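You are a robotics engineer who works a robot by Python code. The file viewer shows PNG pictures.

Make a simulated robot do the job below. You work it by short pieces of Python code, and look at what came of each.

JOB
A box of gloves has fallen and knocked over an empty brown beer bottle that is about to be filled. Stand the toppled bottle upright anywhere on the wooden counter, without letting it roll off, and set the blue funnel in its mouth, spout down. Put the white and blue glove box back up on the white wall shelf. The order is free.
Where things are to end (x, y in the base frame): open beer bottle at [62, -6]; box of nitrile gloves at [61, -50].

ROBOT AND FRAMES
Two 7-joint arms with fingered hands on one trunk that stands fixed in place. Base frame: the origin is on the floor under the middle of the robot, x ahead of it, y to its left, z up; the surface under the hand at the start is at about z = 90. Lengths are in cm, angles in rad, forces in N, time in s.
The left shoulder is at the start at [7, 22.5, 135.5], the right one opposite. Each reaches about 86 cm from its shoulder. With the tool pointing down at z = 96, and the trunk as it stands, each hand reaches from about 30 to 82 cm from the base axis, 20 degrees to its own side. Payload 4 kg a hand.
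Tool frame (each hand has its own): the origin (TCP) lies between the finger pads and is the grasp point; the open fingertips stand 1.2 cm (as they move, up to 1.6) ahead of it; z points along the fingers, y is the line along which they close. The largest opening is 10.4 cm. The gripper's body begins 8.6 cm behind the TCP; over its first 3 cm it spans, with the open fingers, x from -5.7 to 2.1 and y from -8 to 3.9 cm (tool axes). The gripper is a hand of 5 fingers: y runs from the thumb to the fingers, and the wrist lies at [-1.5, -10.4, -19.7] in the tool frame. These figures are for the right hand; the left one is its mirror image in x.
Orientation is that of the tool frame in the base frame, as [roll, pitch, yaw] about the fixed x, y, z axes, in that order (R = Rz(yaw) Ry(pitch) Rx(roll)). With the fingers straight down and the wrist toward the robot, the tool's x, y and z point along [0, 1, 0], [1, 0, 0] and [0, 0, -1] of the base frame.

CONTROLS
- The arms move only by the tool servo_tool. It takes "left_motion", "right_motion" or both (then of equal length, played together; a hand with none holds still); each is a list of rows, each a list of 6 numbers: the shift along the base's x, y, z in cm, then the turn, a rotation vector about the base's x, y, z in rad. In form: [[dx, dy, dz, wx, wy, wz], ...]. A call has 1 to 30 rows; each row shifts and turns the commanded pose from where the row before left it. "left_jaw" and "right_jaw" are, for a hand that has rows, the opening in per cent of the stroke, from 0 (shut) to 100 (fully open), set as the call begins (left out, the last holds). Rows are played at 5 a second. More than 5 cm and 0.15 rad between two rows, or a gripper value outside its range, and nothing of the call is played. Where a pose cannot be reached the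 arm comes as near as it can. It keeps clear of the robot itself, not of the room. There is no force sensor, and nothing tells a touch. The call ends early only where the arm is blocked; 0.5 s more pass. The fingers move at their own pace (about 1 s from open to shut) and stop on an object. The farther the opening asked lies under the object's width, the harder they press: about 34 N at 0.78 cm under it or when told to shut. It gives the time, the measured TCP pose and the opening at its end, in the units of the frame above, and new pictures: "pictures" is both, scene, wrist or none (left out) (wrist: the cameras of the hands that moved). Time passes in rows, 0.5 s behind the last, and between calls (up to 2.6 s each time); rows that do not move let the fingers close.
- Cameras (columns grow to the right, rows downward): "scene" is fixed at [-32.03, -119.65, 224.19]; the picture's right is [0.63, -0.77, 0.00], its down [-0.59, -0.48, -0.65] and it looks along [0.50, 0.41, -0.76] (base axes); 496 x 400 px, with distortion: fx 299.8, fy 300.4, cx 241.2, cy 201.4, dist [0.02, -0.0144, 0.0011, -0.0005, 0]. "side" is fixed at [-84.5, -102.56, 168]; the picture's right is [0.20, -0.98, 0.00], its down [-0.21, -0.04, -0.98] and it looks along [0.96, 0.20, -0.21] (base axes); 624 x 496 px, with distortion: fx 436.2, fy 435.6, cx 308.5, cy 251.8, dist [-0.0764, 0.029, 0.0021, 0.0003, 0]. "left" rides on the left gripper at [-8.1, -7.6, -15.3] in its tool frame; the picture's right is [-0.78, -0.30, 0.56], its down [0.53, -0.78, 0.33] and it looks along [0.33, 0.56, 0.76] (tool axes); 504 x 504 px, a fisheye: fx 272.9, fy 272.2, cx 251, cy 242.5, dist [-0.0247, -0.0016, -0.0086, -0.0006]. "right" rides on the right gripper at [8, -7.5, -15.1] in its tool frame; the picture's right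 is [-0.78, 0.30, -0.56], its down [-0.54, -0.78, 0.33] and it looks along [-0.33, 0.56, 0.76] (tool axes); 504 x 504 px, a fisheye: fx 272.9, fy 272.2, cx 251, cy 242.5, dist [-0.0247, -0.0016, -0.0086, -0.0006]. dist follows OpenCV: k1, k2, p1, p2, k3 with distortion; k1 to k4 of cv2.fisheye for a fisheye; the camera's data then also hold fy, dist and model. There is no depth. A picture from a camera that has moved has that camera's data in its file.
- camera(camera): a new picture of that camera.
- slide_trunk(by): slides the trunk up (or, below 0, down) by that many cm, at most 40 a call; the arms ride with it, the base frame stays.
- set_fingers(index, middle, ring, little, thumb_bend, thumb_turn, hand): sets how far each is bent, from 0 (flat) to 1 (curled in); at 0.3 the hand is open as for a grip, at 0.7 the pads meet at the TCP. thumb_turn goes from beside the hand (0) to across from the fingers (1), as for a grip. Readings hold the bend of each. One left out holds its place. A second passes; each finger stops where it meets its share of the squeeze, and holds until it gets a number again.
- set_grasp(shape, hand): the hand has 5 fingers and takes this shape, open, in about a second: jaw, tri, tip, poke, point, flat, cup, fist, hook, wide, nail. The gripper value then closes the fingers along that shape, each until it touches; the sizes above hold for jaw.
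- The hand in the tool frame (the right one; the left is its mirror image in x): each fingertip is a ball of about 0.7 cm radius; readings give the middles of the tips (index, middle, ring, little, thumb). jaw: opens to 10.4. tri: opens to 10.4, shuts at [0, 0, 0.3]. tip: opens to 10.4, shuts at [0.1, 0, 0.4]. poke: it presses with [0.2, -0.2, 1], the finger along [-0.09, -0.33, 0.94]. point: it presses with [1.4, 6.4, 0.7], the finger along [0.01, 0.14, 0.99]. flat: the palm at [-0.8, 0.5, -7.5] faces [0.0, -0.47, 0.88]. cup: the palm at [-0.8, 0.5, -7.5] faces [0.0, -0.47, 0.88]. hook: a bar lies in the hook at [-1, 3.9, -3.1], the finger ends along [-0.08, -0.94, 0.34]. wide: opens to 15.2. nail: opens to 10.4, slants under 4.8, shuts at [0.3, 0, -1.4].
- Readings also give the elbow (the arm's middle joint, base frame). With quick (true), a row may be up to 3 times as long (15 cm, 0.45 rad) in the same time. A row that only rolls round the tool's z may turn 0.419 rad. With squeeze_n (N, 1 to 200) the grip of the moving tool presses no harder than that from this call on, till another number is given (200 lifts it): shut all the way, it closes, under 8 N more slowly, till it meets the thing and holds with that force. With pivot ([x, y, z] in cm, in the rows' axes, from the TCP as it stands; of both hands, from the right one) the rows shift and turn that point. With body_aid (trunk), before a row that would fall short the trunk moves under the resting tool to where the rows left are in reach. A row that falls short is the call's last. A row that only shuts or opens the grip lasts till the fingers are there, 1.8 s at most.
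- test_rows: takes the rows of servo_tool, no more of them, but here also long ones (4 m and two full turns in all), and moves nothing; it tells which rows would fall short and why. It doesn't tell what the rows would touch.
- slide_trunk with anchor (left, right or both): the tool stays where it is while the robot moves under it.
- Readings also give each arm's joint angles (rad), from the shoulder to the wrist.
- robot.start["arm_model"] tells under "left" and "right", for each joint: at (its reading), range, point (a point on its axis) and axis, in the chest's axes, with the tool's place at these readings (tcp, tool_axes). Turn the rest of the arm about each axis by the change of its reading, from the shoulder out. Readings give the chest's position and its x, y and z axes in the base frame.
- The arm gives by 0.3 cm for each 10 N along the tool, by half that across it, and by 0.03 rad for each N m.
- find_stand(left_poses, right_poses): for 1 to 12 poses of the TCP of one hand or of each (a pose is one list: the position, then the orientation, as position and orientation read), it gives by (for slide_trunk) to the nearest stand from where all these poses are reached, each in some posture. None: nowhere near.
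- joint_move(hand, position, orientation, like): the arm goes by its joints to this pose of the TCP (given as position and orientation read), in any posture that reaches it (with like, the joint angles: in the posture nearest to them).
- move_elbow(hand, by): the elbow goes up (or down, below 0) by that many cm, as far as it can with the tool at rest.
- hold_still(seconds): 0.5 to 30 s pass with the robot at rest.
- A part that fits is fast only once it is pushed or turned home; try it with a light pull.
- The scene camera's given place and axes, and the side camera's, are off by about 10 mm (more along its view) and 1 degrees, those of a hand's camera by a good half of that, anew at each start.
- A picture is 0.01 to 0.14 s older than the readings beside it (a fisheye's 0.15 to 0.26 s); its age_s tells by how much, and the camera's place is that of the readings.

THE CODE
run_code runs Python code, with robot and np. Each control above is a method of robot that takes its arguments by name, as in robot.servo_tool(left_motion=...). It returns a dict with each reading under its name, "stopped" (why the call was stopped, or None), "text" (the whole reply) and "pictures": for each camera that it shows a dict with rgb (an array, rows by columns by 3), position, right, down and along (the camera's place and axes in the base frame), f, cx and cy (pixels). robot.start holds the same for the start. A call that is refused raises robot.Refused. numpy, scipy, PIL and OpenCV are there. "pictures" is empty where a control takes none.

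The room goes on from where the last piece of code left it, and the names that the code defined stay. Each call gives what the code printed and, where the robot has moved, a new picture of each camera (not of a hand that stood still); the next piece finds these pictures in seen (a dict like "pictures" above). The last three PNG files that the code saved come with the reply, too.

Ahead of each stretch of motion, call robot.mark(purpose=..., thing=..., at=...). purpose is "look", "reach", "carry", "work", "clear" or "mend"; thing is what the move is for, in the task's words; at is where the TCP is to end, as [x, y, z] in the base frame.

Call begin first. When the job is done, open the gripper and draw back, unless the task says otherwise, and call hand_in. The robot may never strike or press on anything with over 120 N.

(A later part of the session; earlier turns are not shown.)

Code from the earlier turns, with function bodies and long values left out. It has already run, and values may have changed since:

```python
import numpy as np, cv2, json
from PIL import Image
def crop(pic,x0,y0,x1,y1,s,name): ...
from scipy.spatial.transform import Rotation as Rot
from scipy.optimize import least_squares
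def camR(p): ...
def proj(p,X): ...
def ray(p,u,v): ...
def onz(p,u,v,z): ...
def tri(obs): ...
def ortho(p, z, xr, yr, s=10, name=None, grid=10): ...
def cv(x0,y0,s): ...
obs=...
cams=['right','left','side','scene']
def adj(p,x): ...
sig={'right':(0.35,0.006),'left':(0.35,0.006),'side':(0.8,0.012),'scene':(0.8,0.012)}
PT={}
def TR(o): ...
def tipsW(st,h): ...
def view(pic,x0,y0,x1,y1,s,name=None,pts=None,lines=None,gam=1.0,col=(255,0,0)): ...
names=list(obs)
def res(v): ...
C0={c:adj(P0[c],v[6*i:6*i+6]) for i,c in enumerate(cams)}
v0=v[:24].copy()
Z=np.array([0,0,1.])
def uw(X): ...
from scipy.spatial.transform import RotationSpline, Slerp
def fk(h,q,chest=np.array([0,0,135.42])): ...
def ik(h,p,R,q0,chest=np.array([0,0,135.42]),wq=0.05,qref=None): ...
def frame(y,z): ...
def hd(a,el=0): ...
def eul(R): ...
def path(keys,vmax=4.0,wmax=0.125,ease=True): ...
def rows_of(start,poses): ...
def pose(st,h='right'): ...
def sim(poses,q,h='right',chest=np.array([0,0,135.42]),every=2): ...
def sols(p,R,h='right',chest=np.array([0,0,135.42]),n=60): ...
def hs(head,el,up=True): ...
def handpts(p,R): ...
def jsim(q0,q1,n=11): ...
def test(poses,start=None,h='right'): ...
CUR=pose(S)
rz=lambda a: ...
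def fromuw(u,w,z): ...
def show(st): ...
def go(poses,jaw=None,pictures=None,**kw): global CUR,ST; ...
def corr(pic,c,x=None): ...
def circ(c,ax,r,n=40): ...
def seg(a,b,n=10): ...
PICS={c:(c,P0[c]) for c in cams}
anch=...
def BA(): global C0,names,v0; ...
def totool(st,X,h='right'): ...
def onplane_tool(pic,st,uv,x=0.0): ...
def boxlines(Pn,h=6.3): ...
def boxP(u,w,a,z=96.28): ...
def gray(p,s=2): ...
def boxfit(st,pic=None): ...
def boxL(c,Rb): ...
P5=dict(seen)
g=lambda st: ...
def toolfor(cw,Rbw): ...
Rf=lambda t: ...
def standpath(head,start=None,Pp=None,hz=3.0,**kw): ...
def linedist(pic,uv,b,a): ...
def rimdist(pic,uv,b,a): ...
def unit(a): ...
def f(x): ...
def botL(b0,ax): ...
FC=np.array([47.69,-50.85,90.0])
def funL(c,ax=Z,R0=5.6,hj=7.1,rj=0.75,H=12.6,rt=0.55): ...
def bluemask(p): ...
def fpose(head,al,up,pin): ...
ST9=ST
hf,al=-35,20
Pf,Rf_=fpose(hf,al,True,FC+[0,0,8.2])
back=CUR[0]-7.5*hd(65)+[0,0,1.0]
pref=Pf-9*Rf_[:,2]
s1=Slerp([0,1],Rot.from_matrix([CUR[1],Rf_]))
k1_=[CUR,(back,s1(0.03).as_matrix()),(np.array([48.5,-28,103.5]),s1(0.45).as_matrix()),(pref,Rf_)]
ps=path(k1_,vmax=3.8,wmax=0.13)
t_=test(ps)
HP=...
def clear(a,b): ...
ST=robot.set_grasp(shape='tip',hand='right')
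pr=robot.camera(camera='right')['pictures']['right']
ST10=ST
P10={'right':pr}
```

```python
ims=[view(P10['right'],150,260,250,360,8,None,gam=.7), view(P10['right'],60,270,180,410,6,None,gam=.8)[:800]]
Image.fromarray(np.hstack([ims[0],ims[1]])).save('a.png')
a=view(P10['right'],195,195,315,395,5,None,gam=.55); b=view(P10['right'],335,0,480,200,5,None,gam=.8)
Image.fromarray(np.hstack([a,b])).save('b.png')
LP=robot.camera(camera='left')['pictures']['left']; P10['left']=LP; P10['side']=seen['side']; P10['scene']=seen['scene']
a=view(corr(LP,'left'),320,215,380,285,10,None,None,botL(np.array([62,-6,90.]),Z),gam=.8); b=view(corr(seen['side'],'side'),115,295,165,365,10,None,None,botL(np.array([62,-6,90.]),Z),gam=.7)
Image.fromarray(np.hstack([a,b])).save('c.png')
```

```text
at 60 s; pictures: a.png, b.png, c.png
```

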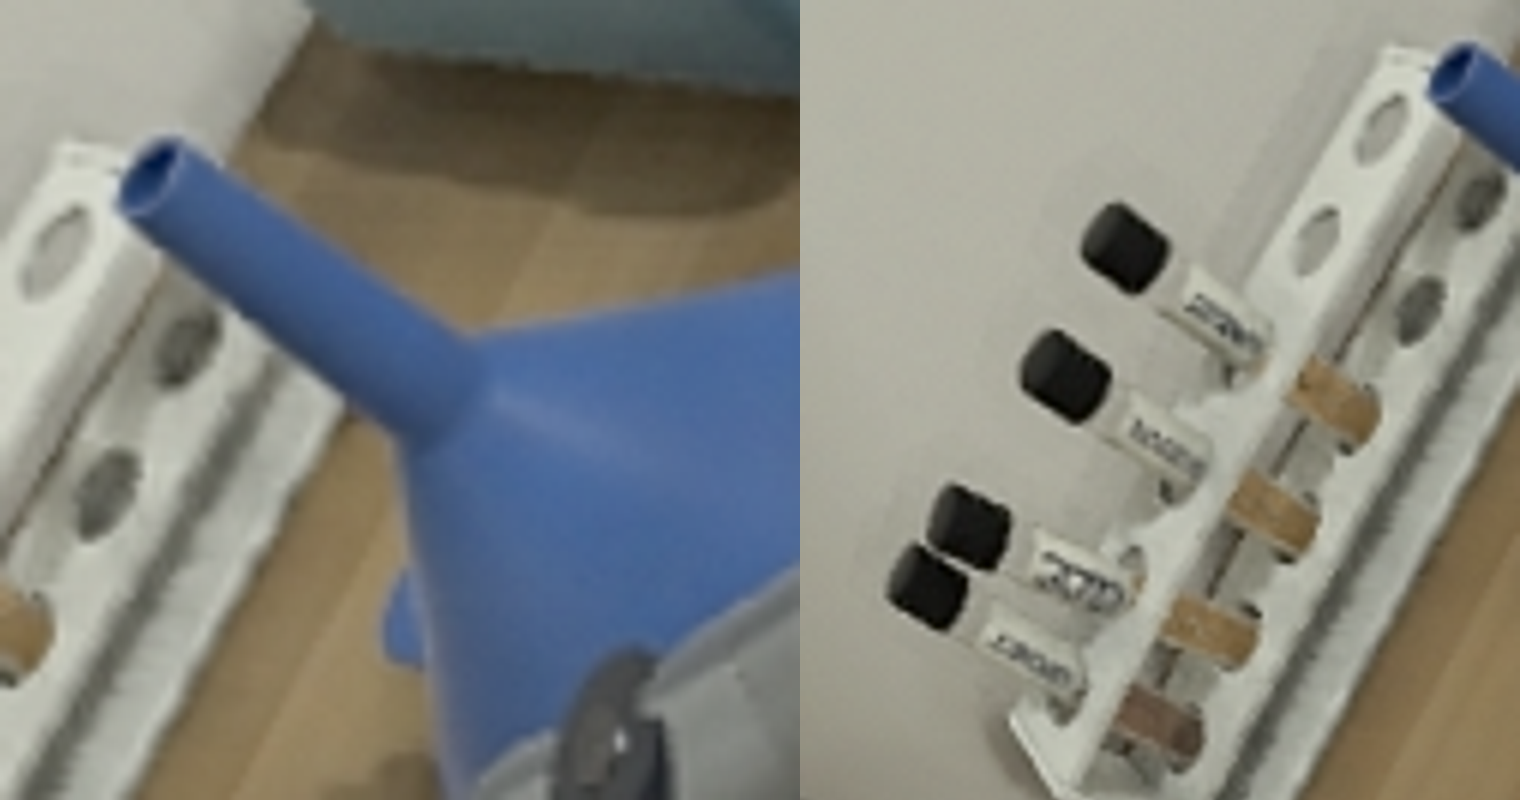

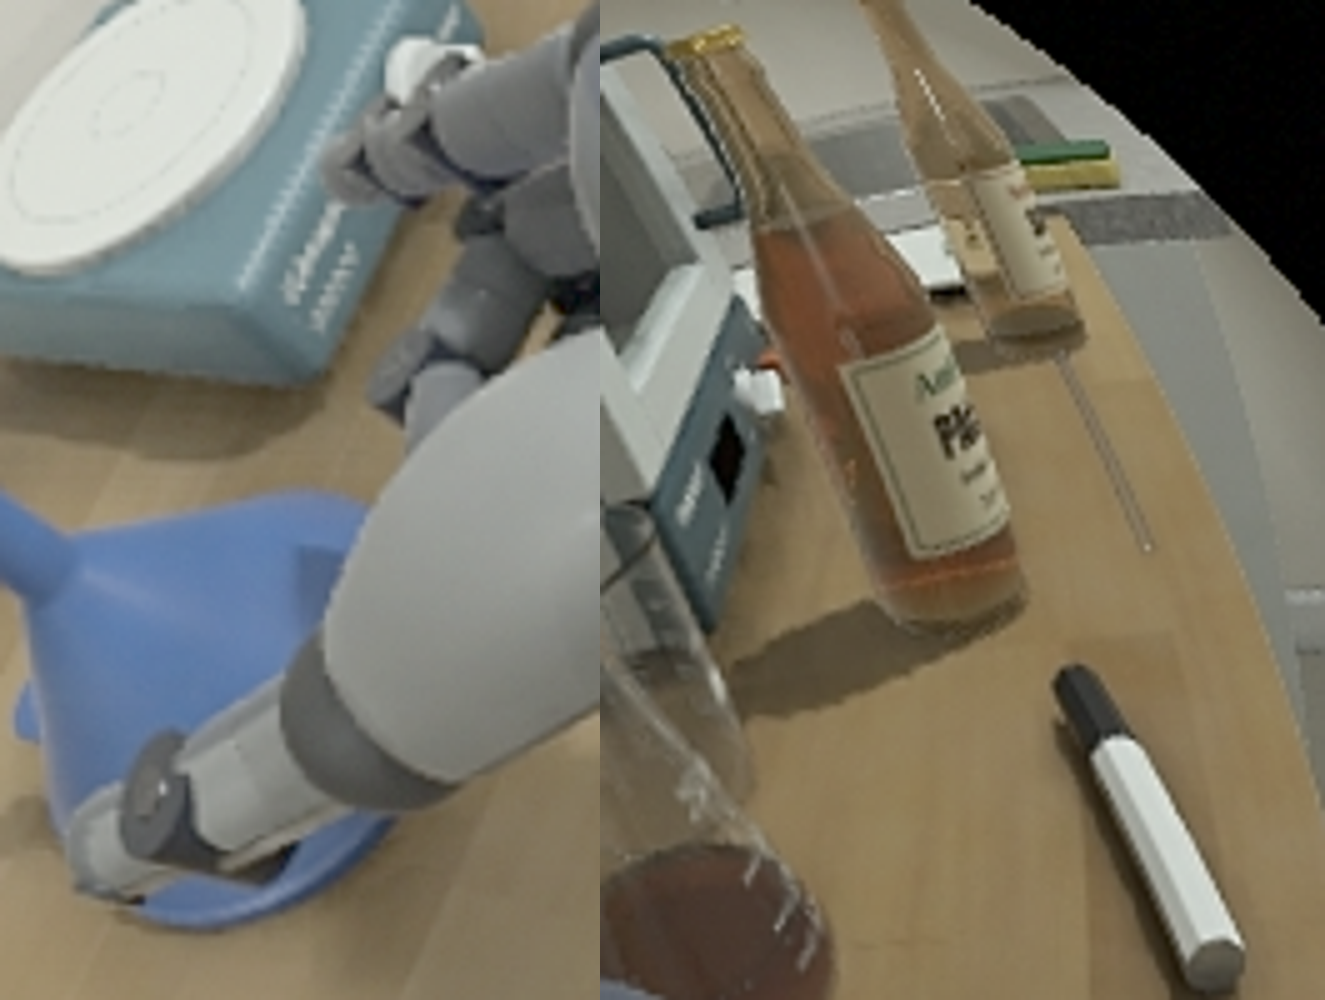

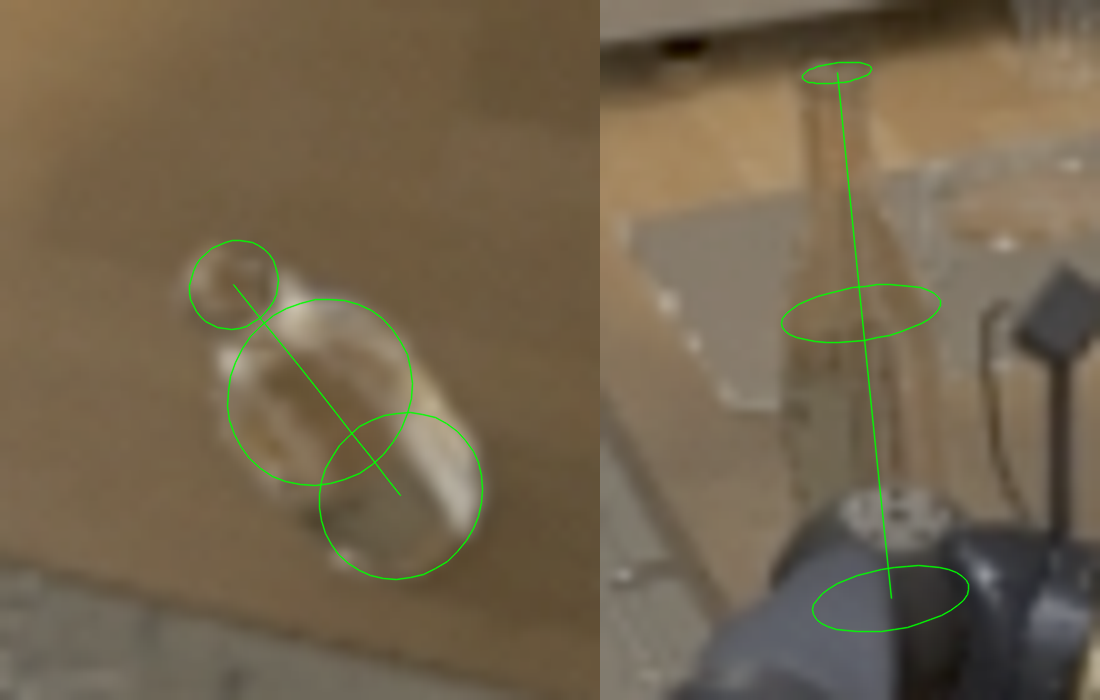

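```python
PICS.update(r10=('right',P10['right']),r5=('right',P5['right']),r9=('right',ST9['pictures']['right']),l10=('left',P10['left']),s10=('side',P10['side']))
ka=cv(150,260,8); kb=cv(60,270,6); kc=cv(335,0,5); kd=cv(195,195,5); k5=cv(40,100,3)
obs['ftip']['r10']=ka(152,178); obs['hole6']['r10']=ka(56,252); obs['cap4']['r10']=kb(325,248); obs['cap1']['r10']=kb(128,587); obs['beercap']['r10']=kc(107,38); obs['pen']['r10']=kc(615,962)
obs['cap1']['r5']=k5(929,901); obs['cap4']['r5']=k5(851,1133); obs['hole6']['r5']=k5(751,1160); obs['tab']['r5']=k5(517,1122)
obs['mouth']={'r9':cv(60,115,3)(124,145),'l10':cv(320,215,10)(230,288),'s10':cv(115,295,10)(235,72)}
T10=tipsW(ST10,'right'); anch+=[('r10',T10[0],kd(352,170),2.0),('r10',T10[4],kd(112,850),2.5)]
def BA2():
    global v0,names,C0
    names=list(obs); mov=[k for k,(c,p) in PICS.items() if c in('right','left')]; nm=6*len(mov)
    X0=np.array([PT[n] if n in PT else tri([(corr(PICS[c][1],PICS[c][0]),*uv) for c,uv in obs[n].items()])[0] for n in names])
    def cams_(v):
        C={k:corr(p,c,v[:24]) for k,(c,p) in PICS.items()}; C2=dict(C)
        for i,k in enumerate(mov): C2[k]=adj(C[k],v[24+6*i:30+6*i])
        return C,C2
    def res(v):
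        out=[]; C,C2=cams_(v); X=v[24+nm:].reshape(-1,3)
        for j,n in enumerate(names):
            for c,uv in obs[n].items(): out+=list((proj(C2[c],X[j])-uv)/(0.4 if c in cams else 0.6))
        for c,Xa,uv,s_ in anch: out+=list((proj(C[c],Xa)-uv)/s_)
        for i,c in enumerate(cams): out+=list(v[6*i:6*i+3]/(sig[c][0]*1.5))+list(v[6*i+3:6*i+6]/sig[c][1])
        out+=list((v[24:24+nm].reshape(-1,6)/[.08,.08,.08,.002,.002,.002]).ravel())
        z=lambda n:X[names.index(n),2]
        out+=[(z('sh1')-z(n))/0.15 for n in('sh2','sh3','sh4')]+[(z('A')-z(n))/0.1 for n in('B','C','D','chev')]+[(z('bbase')-93.02)/0.1,(z('tab')-90.15)/0.1]
        return np.array(out)
    v=least_squares(res,np.r_[v0,np.zeros(nm),X0.ravel()],loss='soft_l1',max_nfev=40).x; v0=v[:24].copy()
    C0=cams_(v)[1]
    for i,c in enumerate(cams): print(c,v[6*i:6*i+3],np.degrees(v[6*i+3:6*i+6]))
    for i,k in enumerate(mov): print(k,v[24+6*i:27+6*i],np.degrees(v[27+6*i:30+6*i]))
    for j,n in enumerate(names):
        X=v[24+nm:].reshape(-1,3)[j]; PT[n]=X
        if n in('ftip','mouth','cap4','hole6','tab','pen','beercap','bbase','A'): print(n,X,[np.round(proj(C0[c],X)-uv,1).tolist() for c,uv in obs[n].items()])
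    C=cams_(v)[0]; print([(c,np.round(proj(C[c],Xa)-uv,1).tolist()) for c,Xa,uv,s_ in anch])
BA2()
FC=np.array([*PT['ftip'][:2],90.]); HF=PT['ftip'][2]-90
view(C0['r10'],150,260,290,400,7,'a.png',None,funL(FC,R0=5.75,H=HF,hj=7.0),gam=.7);
```

```text
right [-0.79  0.16  1.44] [ 0.41  0.06 -0.15]
left [-0.03  0.14 -0.32] [0.1  0.16 0.03]
side [ 1.41  0.37 -0.47] [ 0.41  0.46 -0.89]
scene [ 1.13  0.23 -0.06] [-0.58 -0.42 -0.23]
right [0.   0.03 0.05] [-0.01 -0.05 -0.01]
left [-0.   -0.04 -0.02] [ 0.    0.04 -0.  ]
r1 [-0.05  0.02 -0.05] [ 0.19  0.1  -0.01]
r10 [ 0.03 -0.01  0.01] [-0.   -0.    0.07]
r5 [ 0.01 -0.01  0.04] [-0.04 -0.02 -0.02]
r9 [-0.01  0.01 -0.  ] [-0.    0.    0.01]
l10 [ 0.01 -0.01  0.  ] [-0.02 -0.02 -0.01]
A [ 49.68 -16.05  96.23] [[-0.1, -0.2], [0.3, -0.7], [-0.2, -0.2], [0.4, 0.3], [-0.3, -0.2]]
ftip [ 47.44 -50.83 102.47] [[0.1, 0.0], [-0.0, 0.1], [-0.1, 0.1], [-0.1, 0.4], [-0.2, -0.0]]
pen [ 16.18 -49.55  90.93] [[-0.6, -0.4], [0.5, 0.1], [-0.4, 0.0], [-0.1, -0.2]]
cap4 [ 61.67 -57.31  99.82] [[0.4, 0.4], [-0.0, 0.2], [-0.1, -0.1], [-0.7, -0.1], [-0.2, -0.1], [0.2, -0.3]]
hole6 [ 57.4  -61.69  95.44] [[0.4, 0.0], [-0.3, -0.1], [0.2, -0.7], [-0.0, -0.9], [-0.1, 0.3], [-7.4, 19.3]]
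beercap [  6.32 -70.04 112.51] [[0.1, 0.2], [-0.0, 0.1], [-0.0, -0.6], [0.0, 0.2]]
tab [ 53.47 -54.18  90.1 ] [[0.5, 0.1], [0.1, 0.2], [-0.5, -0.4], [-0.4, -0.2], [0.5, 0.1]]
bbase [ 60.51 -21.91  93.02] [[-0.5, -0.1], [-0.0, -0.1], [0.0, 0.3]]
mouth [ 61.94  -5.92 112.32] [[-0.0, 0.0], [0.1, -0.2], [0.1, -0.0]]
[('side', [0.1, -0.0]), ('side', [-0.0, 0.5]), ('side', [-0.2, 0.0]), ('side', [0.2, 0.2]), ('side', [0.0, -0.5]), ('side', [-0.3, -0.1]), ('scene', [0.3, 0.0]), ('scene', [-0.1, -0.0]), ('right', [-0.6, 0.1]), ('right', [0.1, -1.7]), ('right', [-0.8, -0.6]), ('right', [2.2, -4.0]), ('left', [0.2, 0.4]), ('left', [-0.5, 0.5]), ('left', [-0.5, 0.0]), ('left', [-1.0, -0.6]), ('r1', [0.5, 0.4]), ('r1', [0.4, 0.3]), ('r1', [-1.0, 2.4]), ('r1', [3.0, -0.2]), ('r10', [1.2, 1.6]), ('r10', [3.6, 0.0])]
at 60 s; pictures: a.png
```

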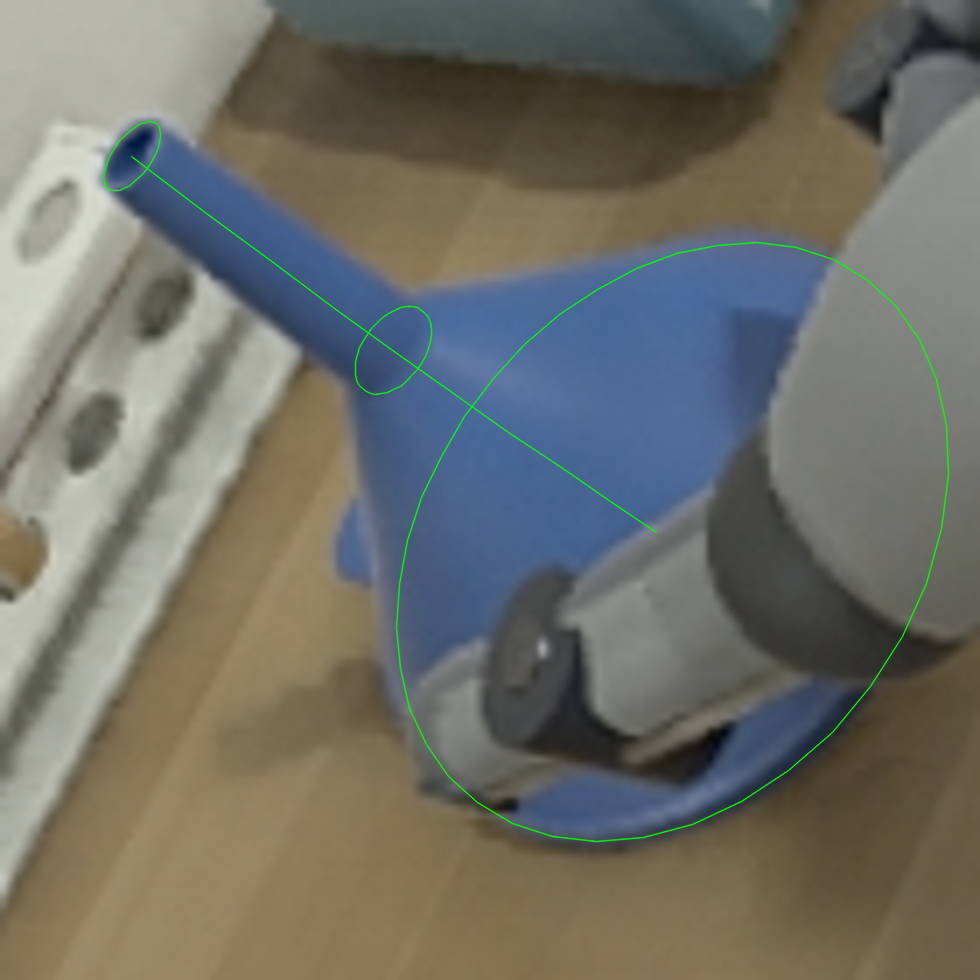

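```python
def funL(c,ax=Z): return [circ(c+0.2*ax,ax,5.8),circ(c+7.2*ax,ax,0.83),circ(c+HF*ax,ax,0.57),seg(c,c+HF*ax)]
al=25; PIN=8.1; pin_t=np.array([0.07,0,0.33])
Rf_=hs(hf,-al,True); Pf=FC+[0,0,PIN]-Rf_@pin_t
robot.mark(purpose='reach',thing='blue funnel',at=Pf.tolist())
ps=path([CUR,(Pf-4*Rf_[:,2],Rf_),(Pf,Rf_)],vmax=2.2,wmax=0.06); t_=test(ps); print(len(ps),t_); assert 'every' in t_
go(ps,jaw=45,pictures='wrist'); show(ST); ST11=ST
print('spout in tool',totool(ST,FC+[0,0,PIN]))
view(corr(ST['pictures']['right'],'right'),160,190,360,390,5,'a.png',tipsW(ST,'right'),funL(FC),gam=.6);
```

```text
6 every row is in reach
err [-0.05 -0.06 -0.08] [ 0.13 -0.13 -0.01] gap 4.55 stopped None
t 61.8 stopped None
  position [47.13, -50.7, 98.1]
  orientation [-3.134, -1.135, -0.618]
  finger_gap 4.55
  bend [0.53, 0.93, 0.95, 0.96, 0.52, 1.0]
  fingertips [[-0.04, 2.92, 0.44], [-0.88, -0.38, -4.75], [-2.55, -0.66, -5.49], [-3.77, -0.79, -6.08], [0.01, -2.95, 0.29]]
  joint angles [-0.066, 0.265, 0.037, 1.738, -0.923, -1.367, 2.681]
  elbow [7.07, -31.09, 103.85]
  chest [-0.02, 0.08, 135.47]
spout in tool [ 0.14 -0.07  0.3 ]
at 62 s; pictures: scene, right, side, a.png
```

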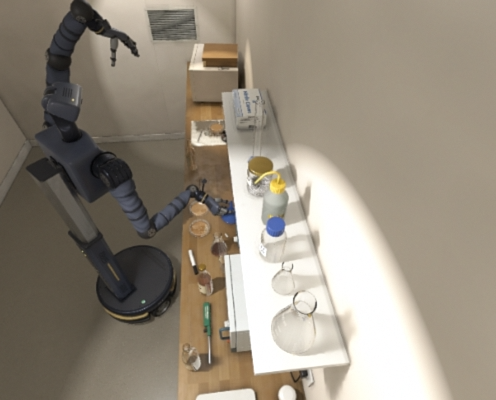

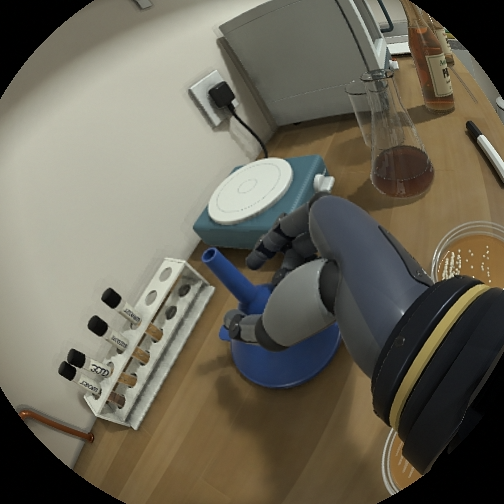

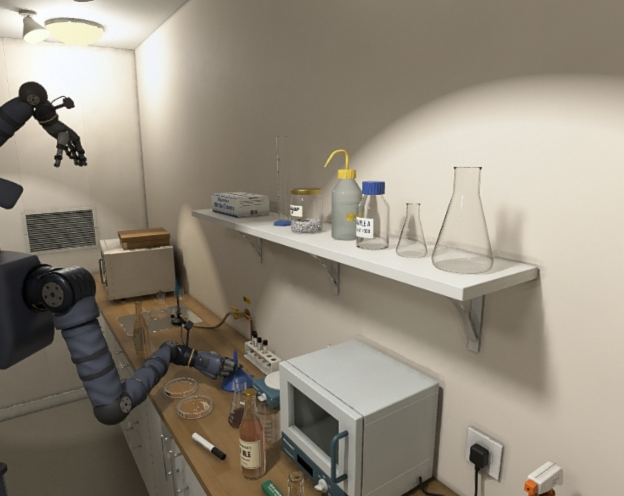

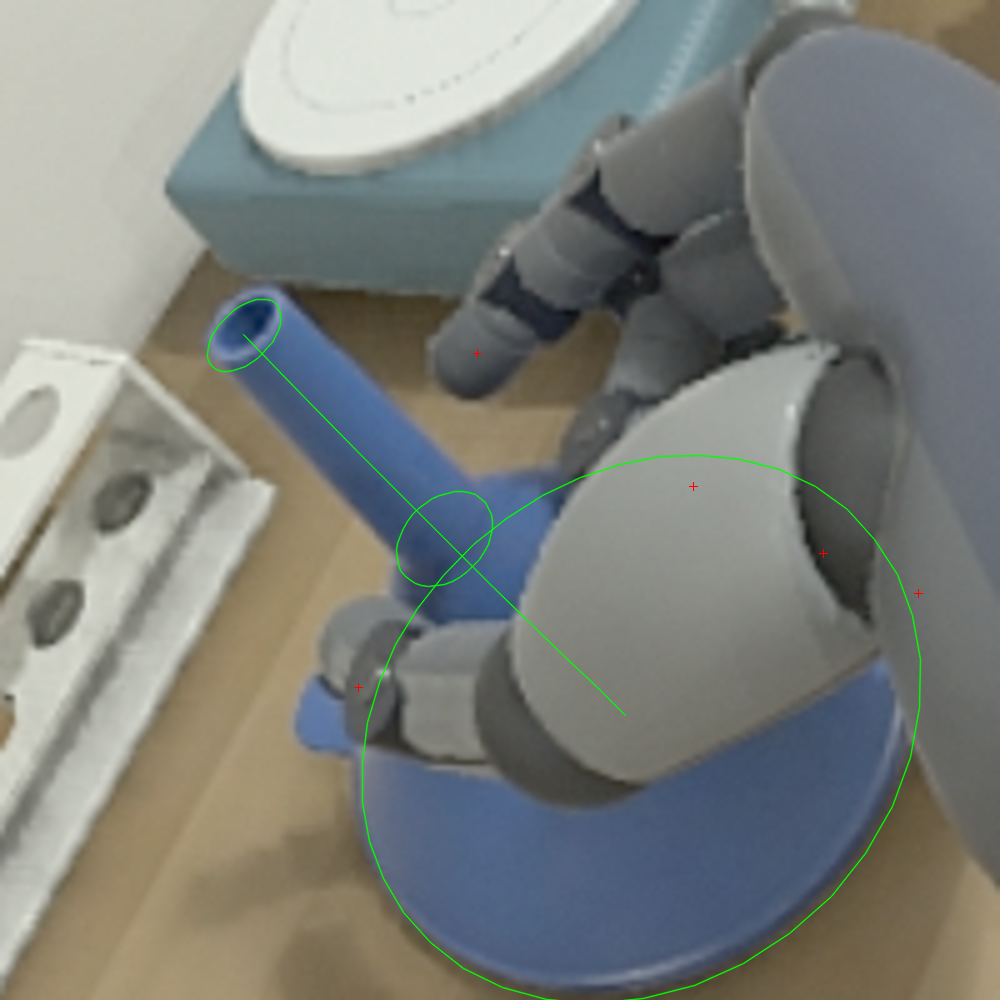

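```python
go([CUR,CUR],jaw=0,pictures='wrist',squeeze_n=15); show(ST); ST12=ST
view(corr(ST['pictures']['right'],'right'),160,190,360,390,5,'a.png',tipsW(ST,'right'),funL(FC),gam=.6);
```

```text
err [-0.07 -0.04 -0.07] [ 0.2  -0.04 -0.01] gap 1.53 stopped None
t 64.3 stopped None
  position [47.11, -50.68, 98.11]
  orientation [-3.134, -1.133, -0.618]
  finger_gap 1.53
  bend [0.65, 0.97, 0.99, 1.0, 0.64, 1.0]
  fingertips [[0.13, 1.3, 0.26], [-0.89, -0.31, -5.3], [-2.5, -0.69, -6.13], [-3.57, -0.76, -6.7], [0.01, -1.41, 0.17]]
  joint angles [-0.066, 0.265, 0.037, 1.74, -0.923, -1.368, 2.679]
  elbow [7.07, -31.09, 103.85]
  chest [-0.02, 0.09, 135.47]
at 64 s; pictures: scene, right, side, a.png
```

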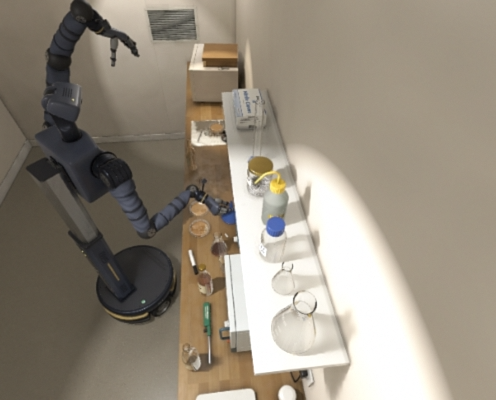

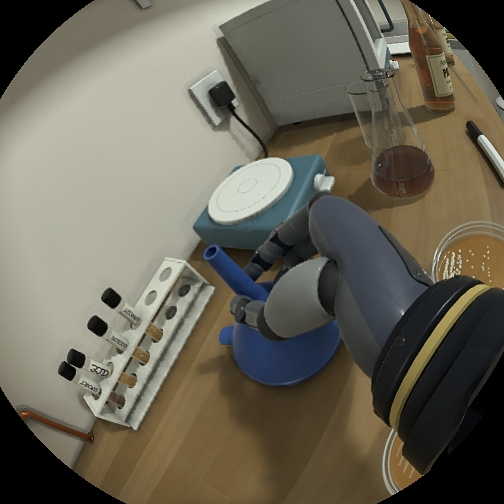

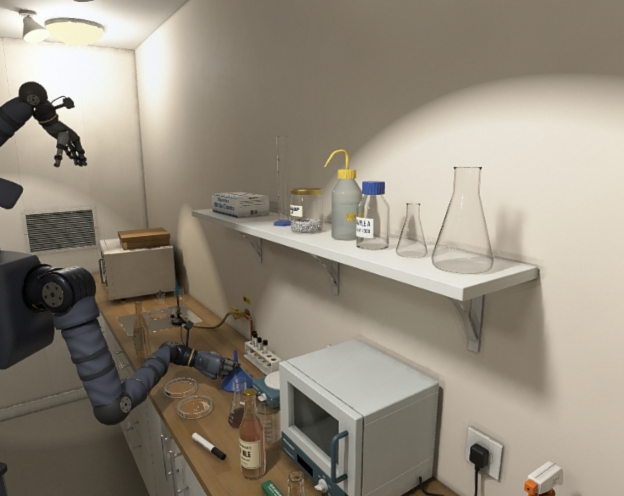

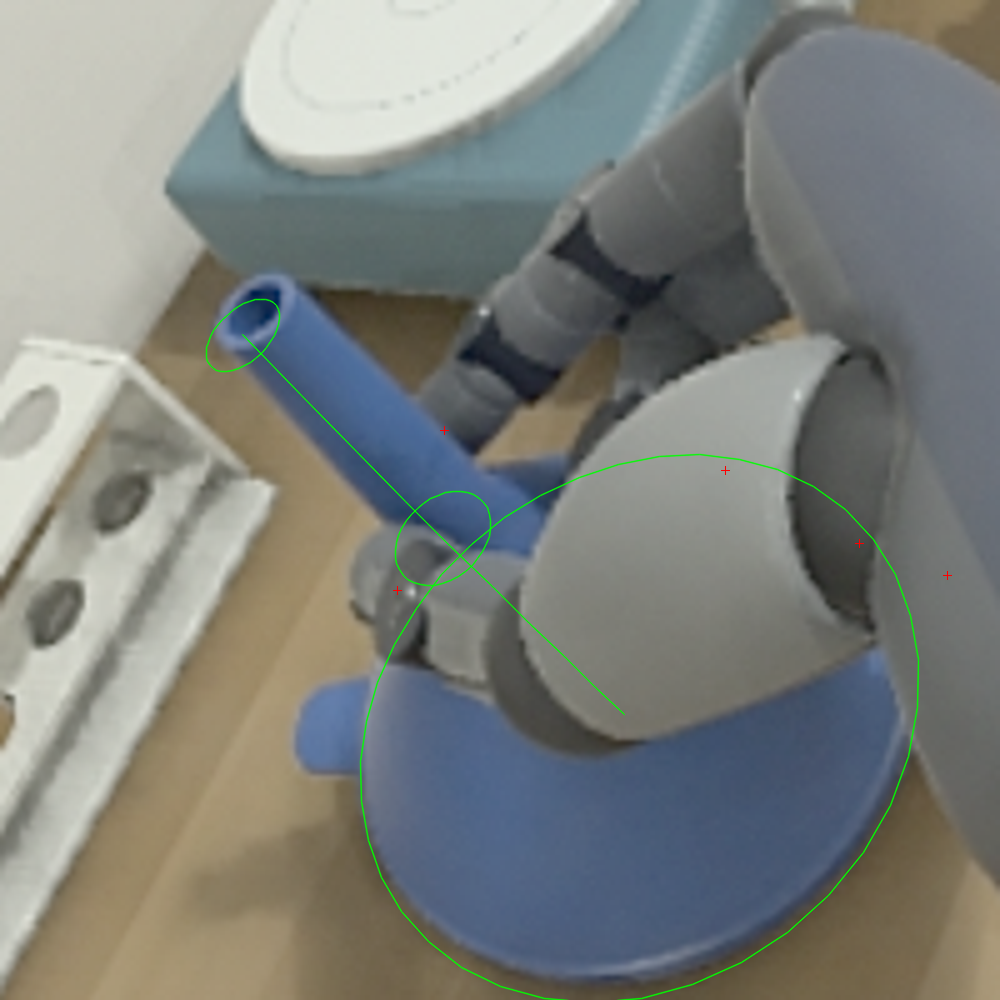

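```python
MO=PT['mouth'].copy(); hp=-20
Rm=hs(hp,al,False); Pm=MO+[0,0,1.2]-Rm@pin_t
roll=lambda t:rz(hf+(hp-hf)*t)@Rot.from_rotvec([-np.pi*t,0,0]).as_matrix()@hs(0,-al)
lift=(CUR[0]+[0,0,4.0],CUR[1])
def rollpath(start): return path([start,(np.array([47.3,-47,106.5]),roll(0.07)),(np.array([48.5,-40,111.5]),roll(0.28)),(np.array([51.5,-30,116.]),roll(0.55)),(np.array([56.5,-17.5,119.3]),roll(0.85)),(Pm+[0,0,5.3],roll(1))],vmax=3.5,wmax=0.135)
ps=rollpath(lift); t_=test([lift]+ps+[(Pm,Rm),(Pm-8*hd(hp),Rm)]); print(len(ps),t_); assert 'every' in t_
robot.mark(purpose='carry',thing='blue funnel',at=Pm.tolist())
go([(CUR[0]+[0,0,0.8],CUR[1]),(CUR[0]+[0,0,2.5],CUR[1]),lift],pictures='wrist'); show(ST); ST13=ST
a=view(ST12['pictures']['right'],180,220,360,400,4,None,gam=.6); b=view(ST['pictures']['right'],180,220,360,400,4,None,gam=.6)
Image.fromarray(np.hstack([a,b])).save('a.png')
```

```text
26 every row is in reach
err [ 0.05 -0.03 -0.07] [ 0.2  -0.04 -0.01] gap 1.49 stopped None
t 65.3 stopped None
  position [47.23, -50.67, 102.11]
  orientation [-3.134, -1.133, -0.618]
  finger_gap 1.49
  bend [0.65, 1.0, 1.0, 1.0, 0.65, 1.0]
  fingertips [[0.09, 1.44, 0.37], [-0.95, -0.2, -5.94], [-2.47, -0.48, -6.57], [-3.66, -0.6, -7.03], [0.01, -1.41, 0.17]]
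  joint angles [-0.051, 0.284, 0.051, 1.854, -0.883, -1.438, 2.567]
  elbow [7.52, -31.77, 103.73]
  chest [-0.14, -0.02, 135.47]
at 65 s; pictures: scene, right, side, a.png
```

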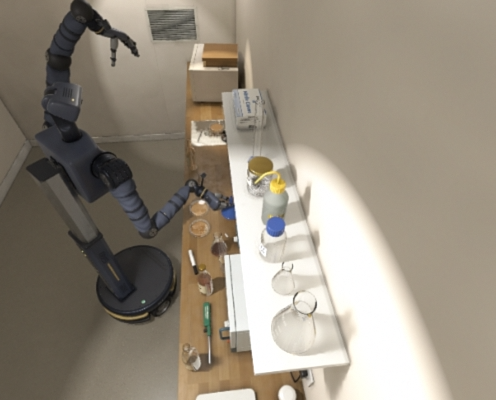

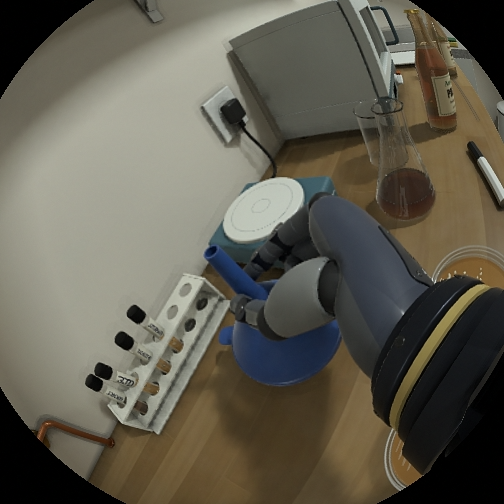

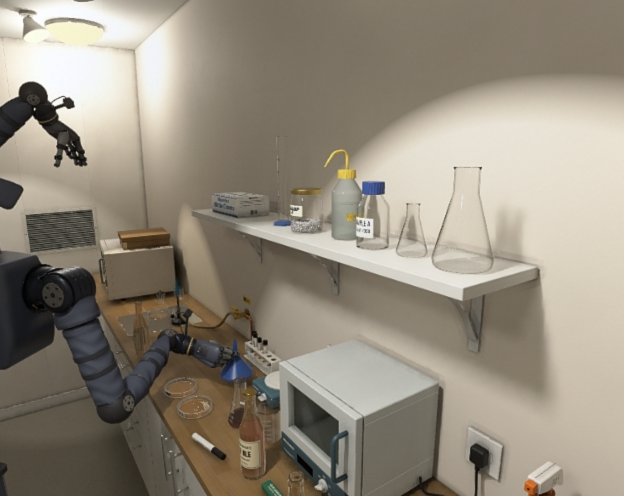

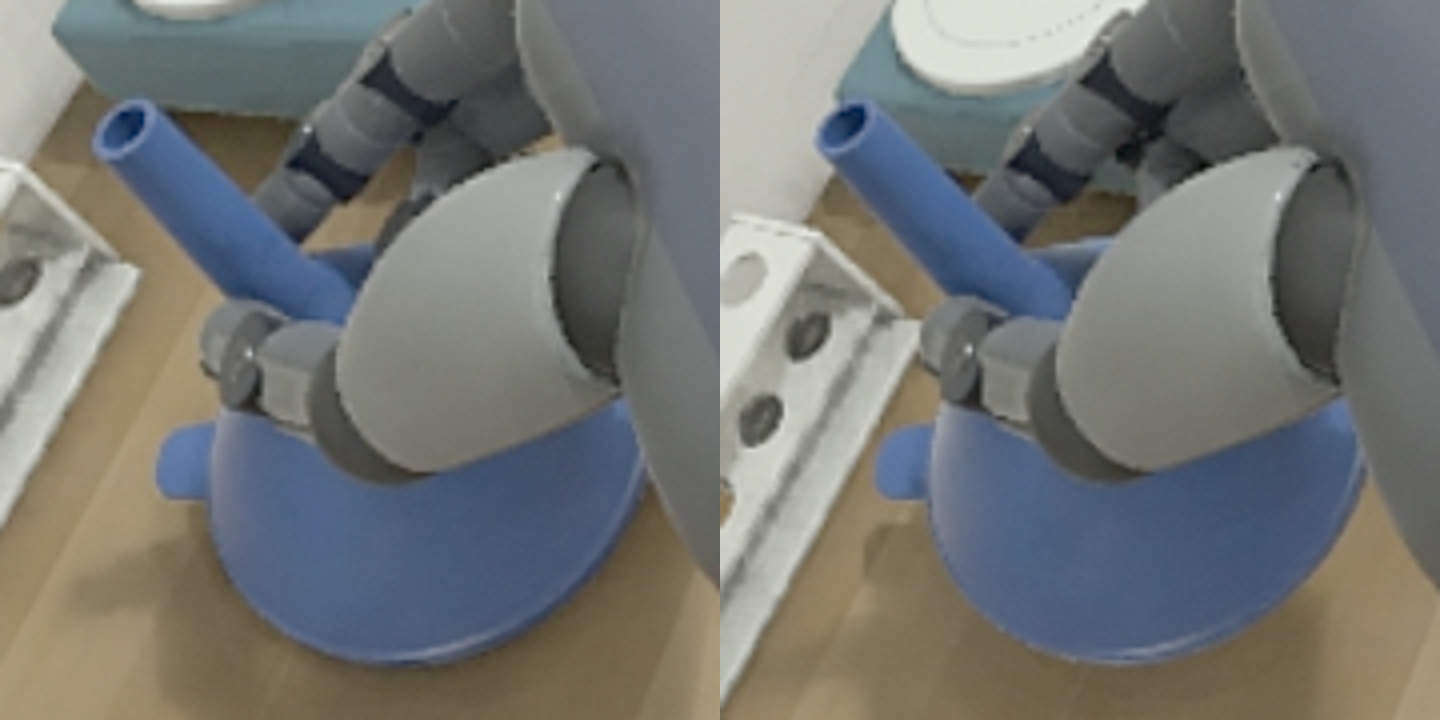

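```python
ps=rollpath(CUR); t_=test(ps+[(Pm,Rm)]); assert 'every' in t_
fa_t=Rf_.T@Z; ftip_t=pin_t+fa_t*(HF-PIN)
def dbot(X):
    r_=np.interp(X[2],[90,102.3,107.5,112.3],[3,3,1.6,1.35]); return np.hypot(max(0,np.hypot(X[0]-MO[0],X[1]-MO[1])-r_),max(0,X[2]-112.3))
mins=[]
for a,b in ps+[(Pm,Rm)]:
    mins.append([dbot(a+b@np.array([8.5,-7.5,-15.5]))-2.8,dbot(a+b@np.array([-1.5,-10.4,-19.7]))-5.5,dbot(a+b@np.array([0,-2,-8]))-3,dbot(a+b@ftip_t)-0.6,min((a+b@x)[2] for x in circ(pin_t-PIN*fa_t,fa_t,7.5))])
print(np.array(mins)[:-1].min(0),mins[-1]); assert np.array(mins)[:-1].min()>1.0
go(ps,pictures='wrist'); show(ST); ST14=ST
p,R=pose(ST); fa=R@fa_t; fc=p+R@(pin_t-PIN*fa_t)
view(corr(ST['pictures']['right'],'right'),100,140,380,420,4,'a.png',None,funL(fc,fa)+botL(np.array([*MO[:2],90.]),Z),gam=.6);
```

```text
[ 7.93 14.62  4.18  1.55 94.9 ] [np.float64(7.335773491661208), np.float64(14.124783880484411), np.float64(3.3721274974924658), np.float64(-0.6), np.float64(121.62128645801891)]
err [-0.15  0.02 -0.3 ] [ 0.04 -0.1   0.13] gap 1.48 stopped None
t 71.0 stopped None
  position [61.48, -5.79, 118.45]
  orientation [0.003, 1.133, -0.344]
  finger_gap 1.48
  bend [0.65, 1.0, 1.0, 1.0, 0.65, 1.0]
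  fingertips [[-0.01, 1.27, 0.37], [-0.95, -0.2, -5.94], [-2.47, -0.48, -6.57], [-3.66, -0.6, -7.03], [0.01, -1.41, 0.17]]
  joint angles [0.367, 0.33, -0.805, 1.791, -1.381, -0.503, -0.108]
  elbow [19.65, -31.96, 106.3]
  chest [-0.14, 0.01, 135.49]
at 71 s; pictures: scene, right, side, a.png
```

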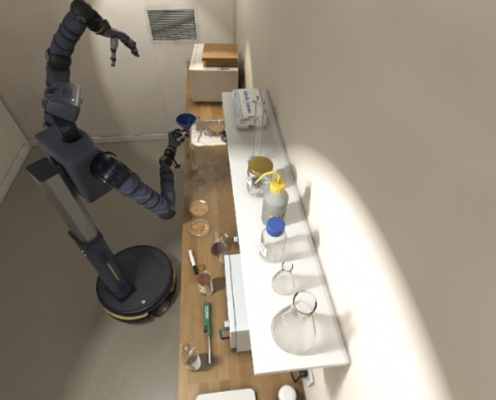

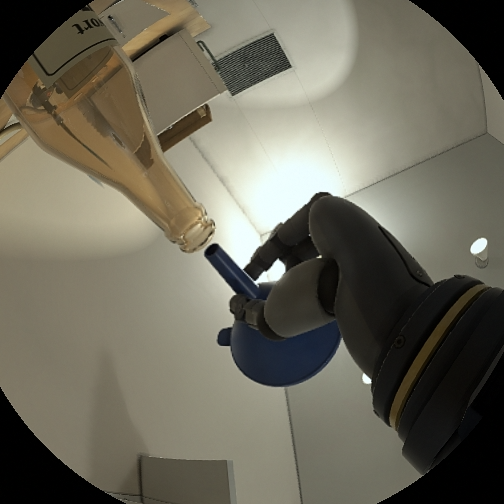

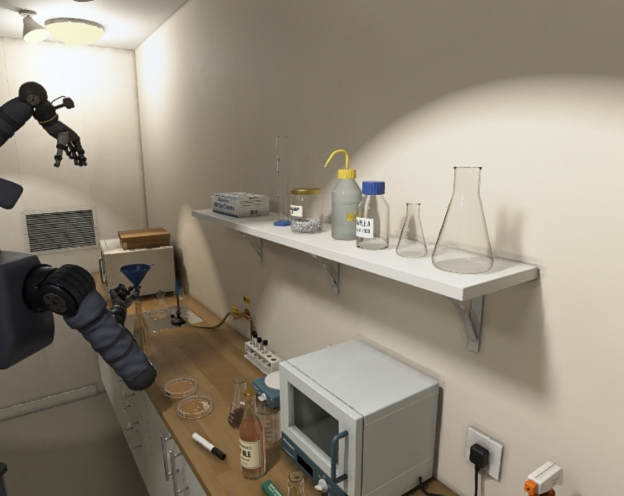

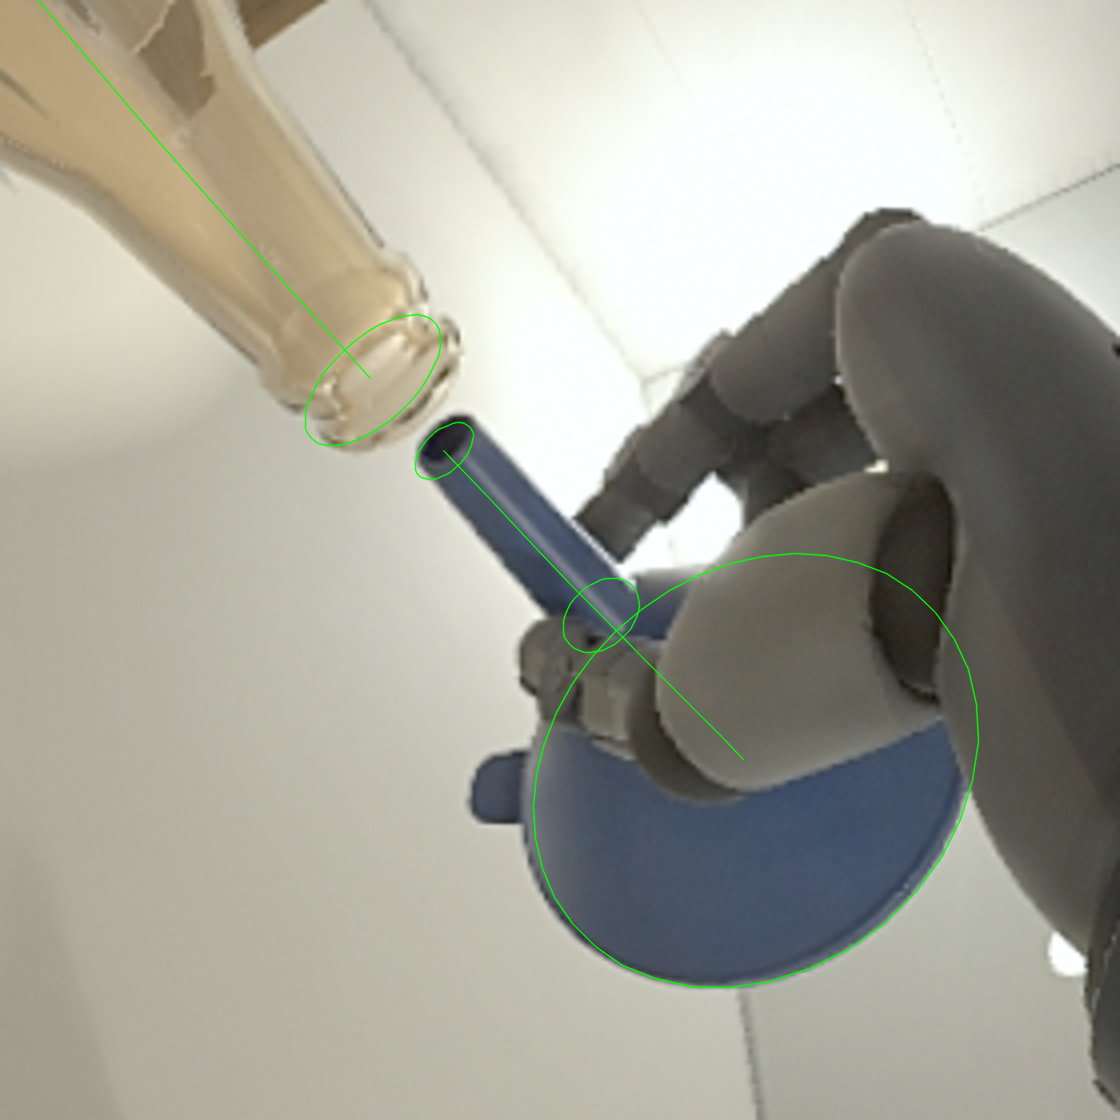

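```python
c14=corr(ST14['pictures']['right'],'right'); c9=corr(ST9['pictures']['right'],'right')
view(c14,160,190,270,300,10,'a.png',gam=1.0)
view(c9,75,135,145,205,14,'b.png',gam=1.0)
P14=dict(seen); P14['left']=robot.camera(camera='left')['pictures']['left']
a=view(corr(P14['side'],'side'),112,255,162,335,10,None,[MO,fc+HF*fa],funL(fc,fa)[:1],gam=.6); b=view(corr(P14['left'],'left'),295,195,375,275,10,None,[MO],funL(fc,fa),gam=.6)
Image.fromarray(np.hstack([a,b])).save('c.png')
```

```text
at 71 s; pictures: a.png, b.png, c.png
```

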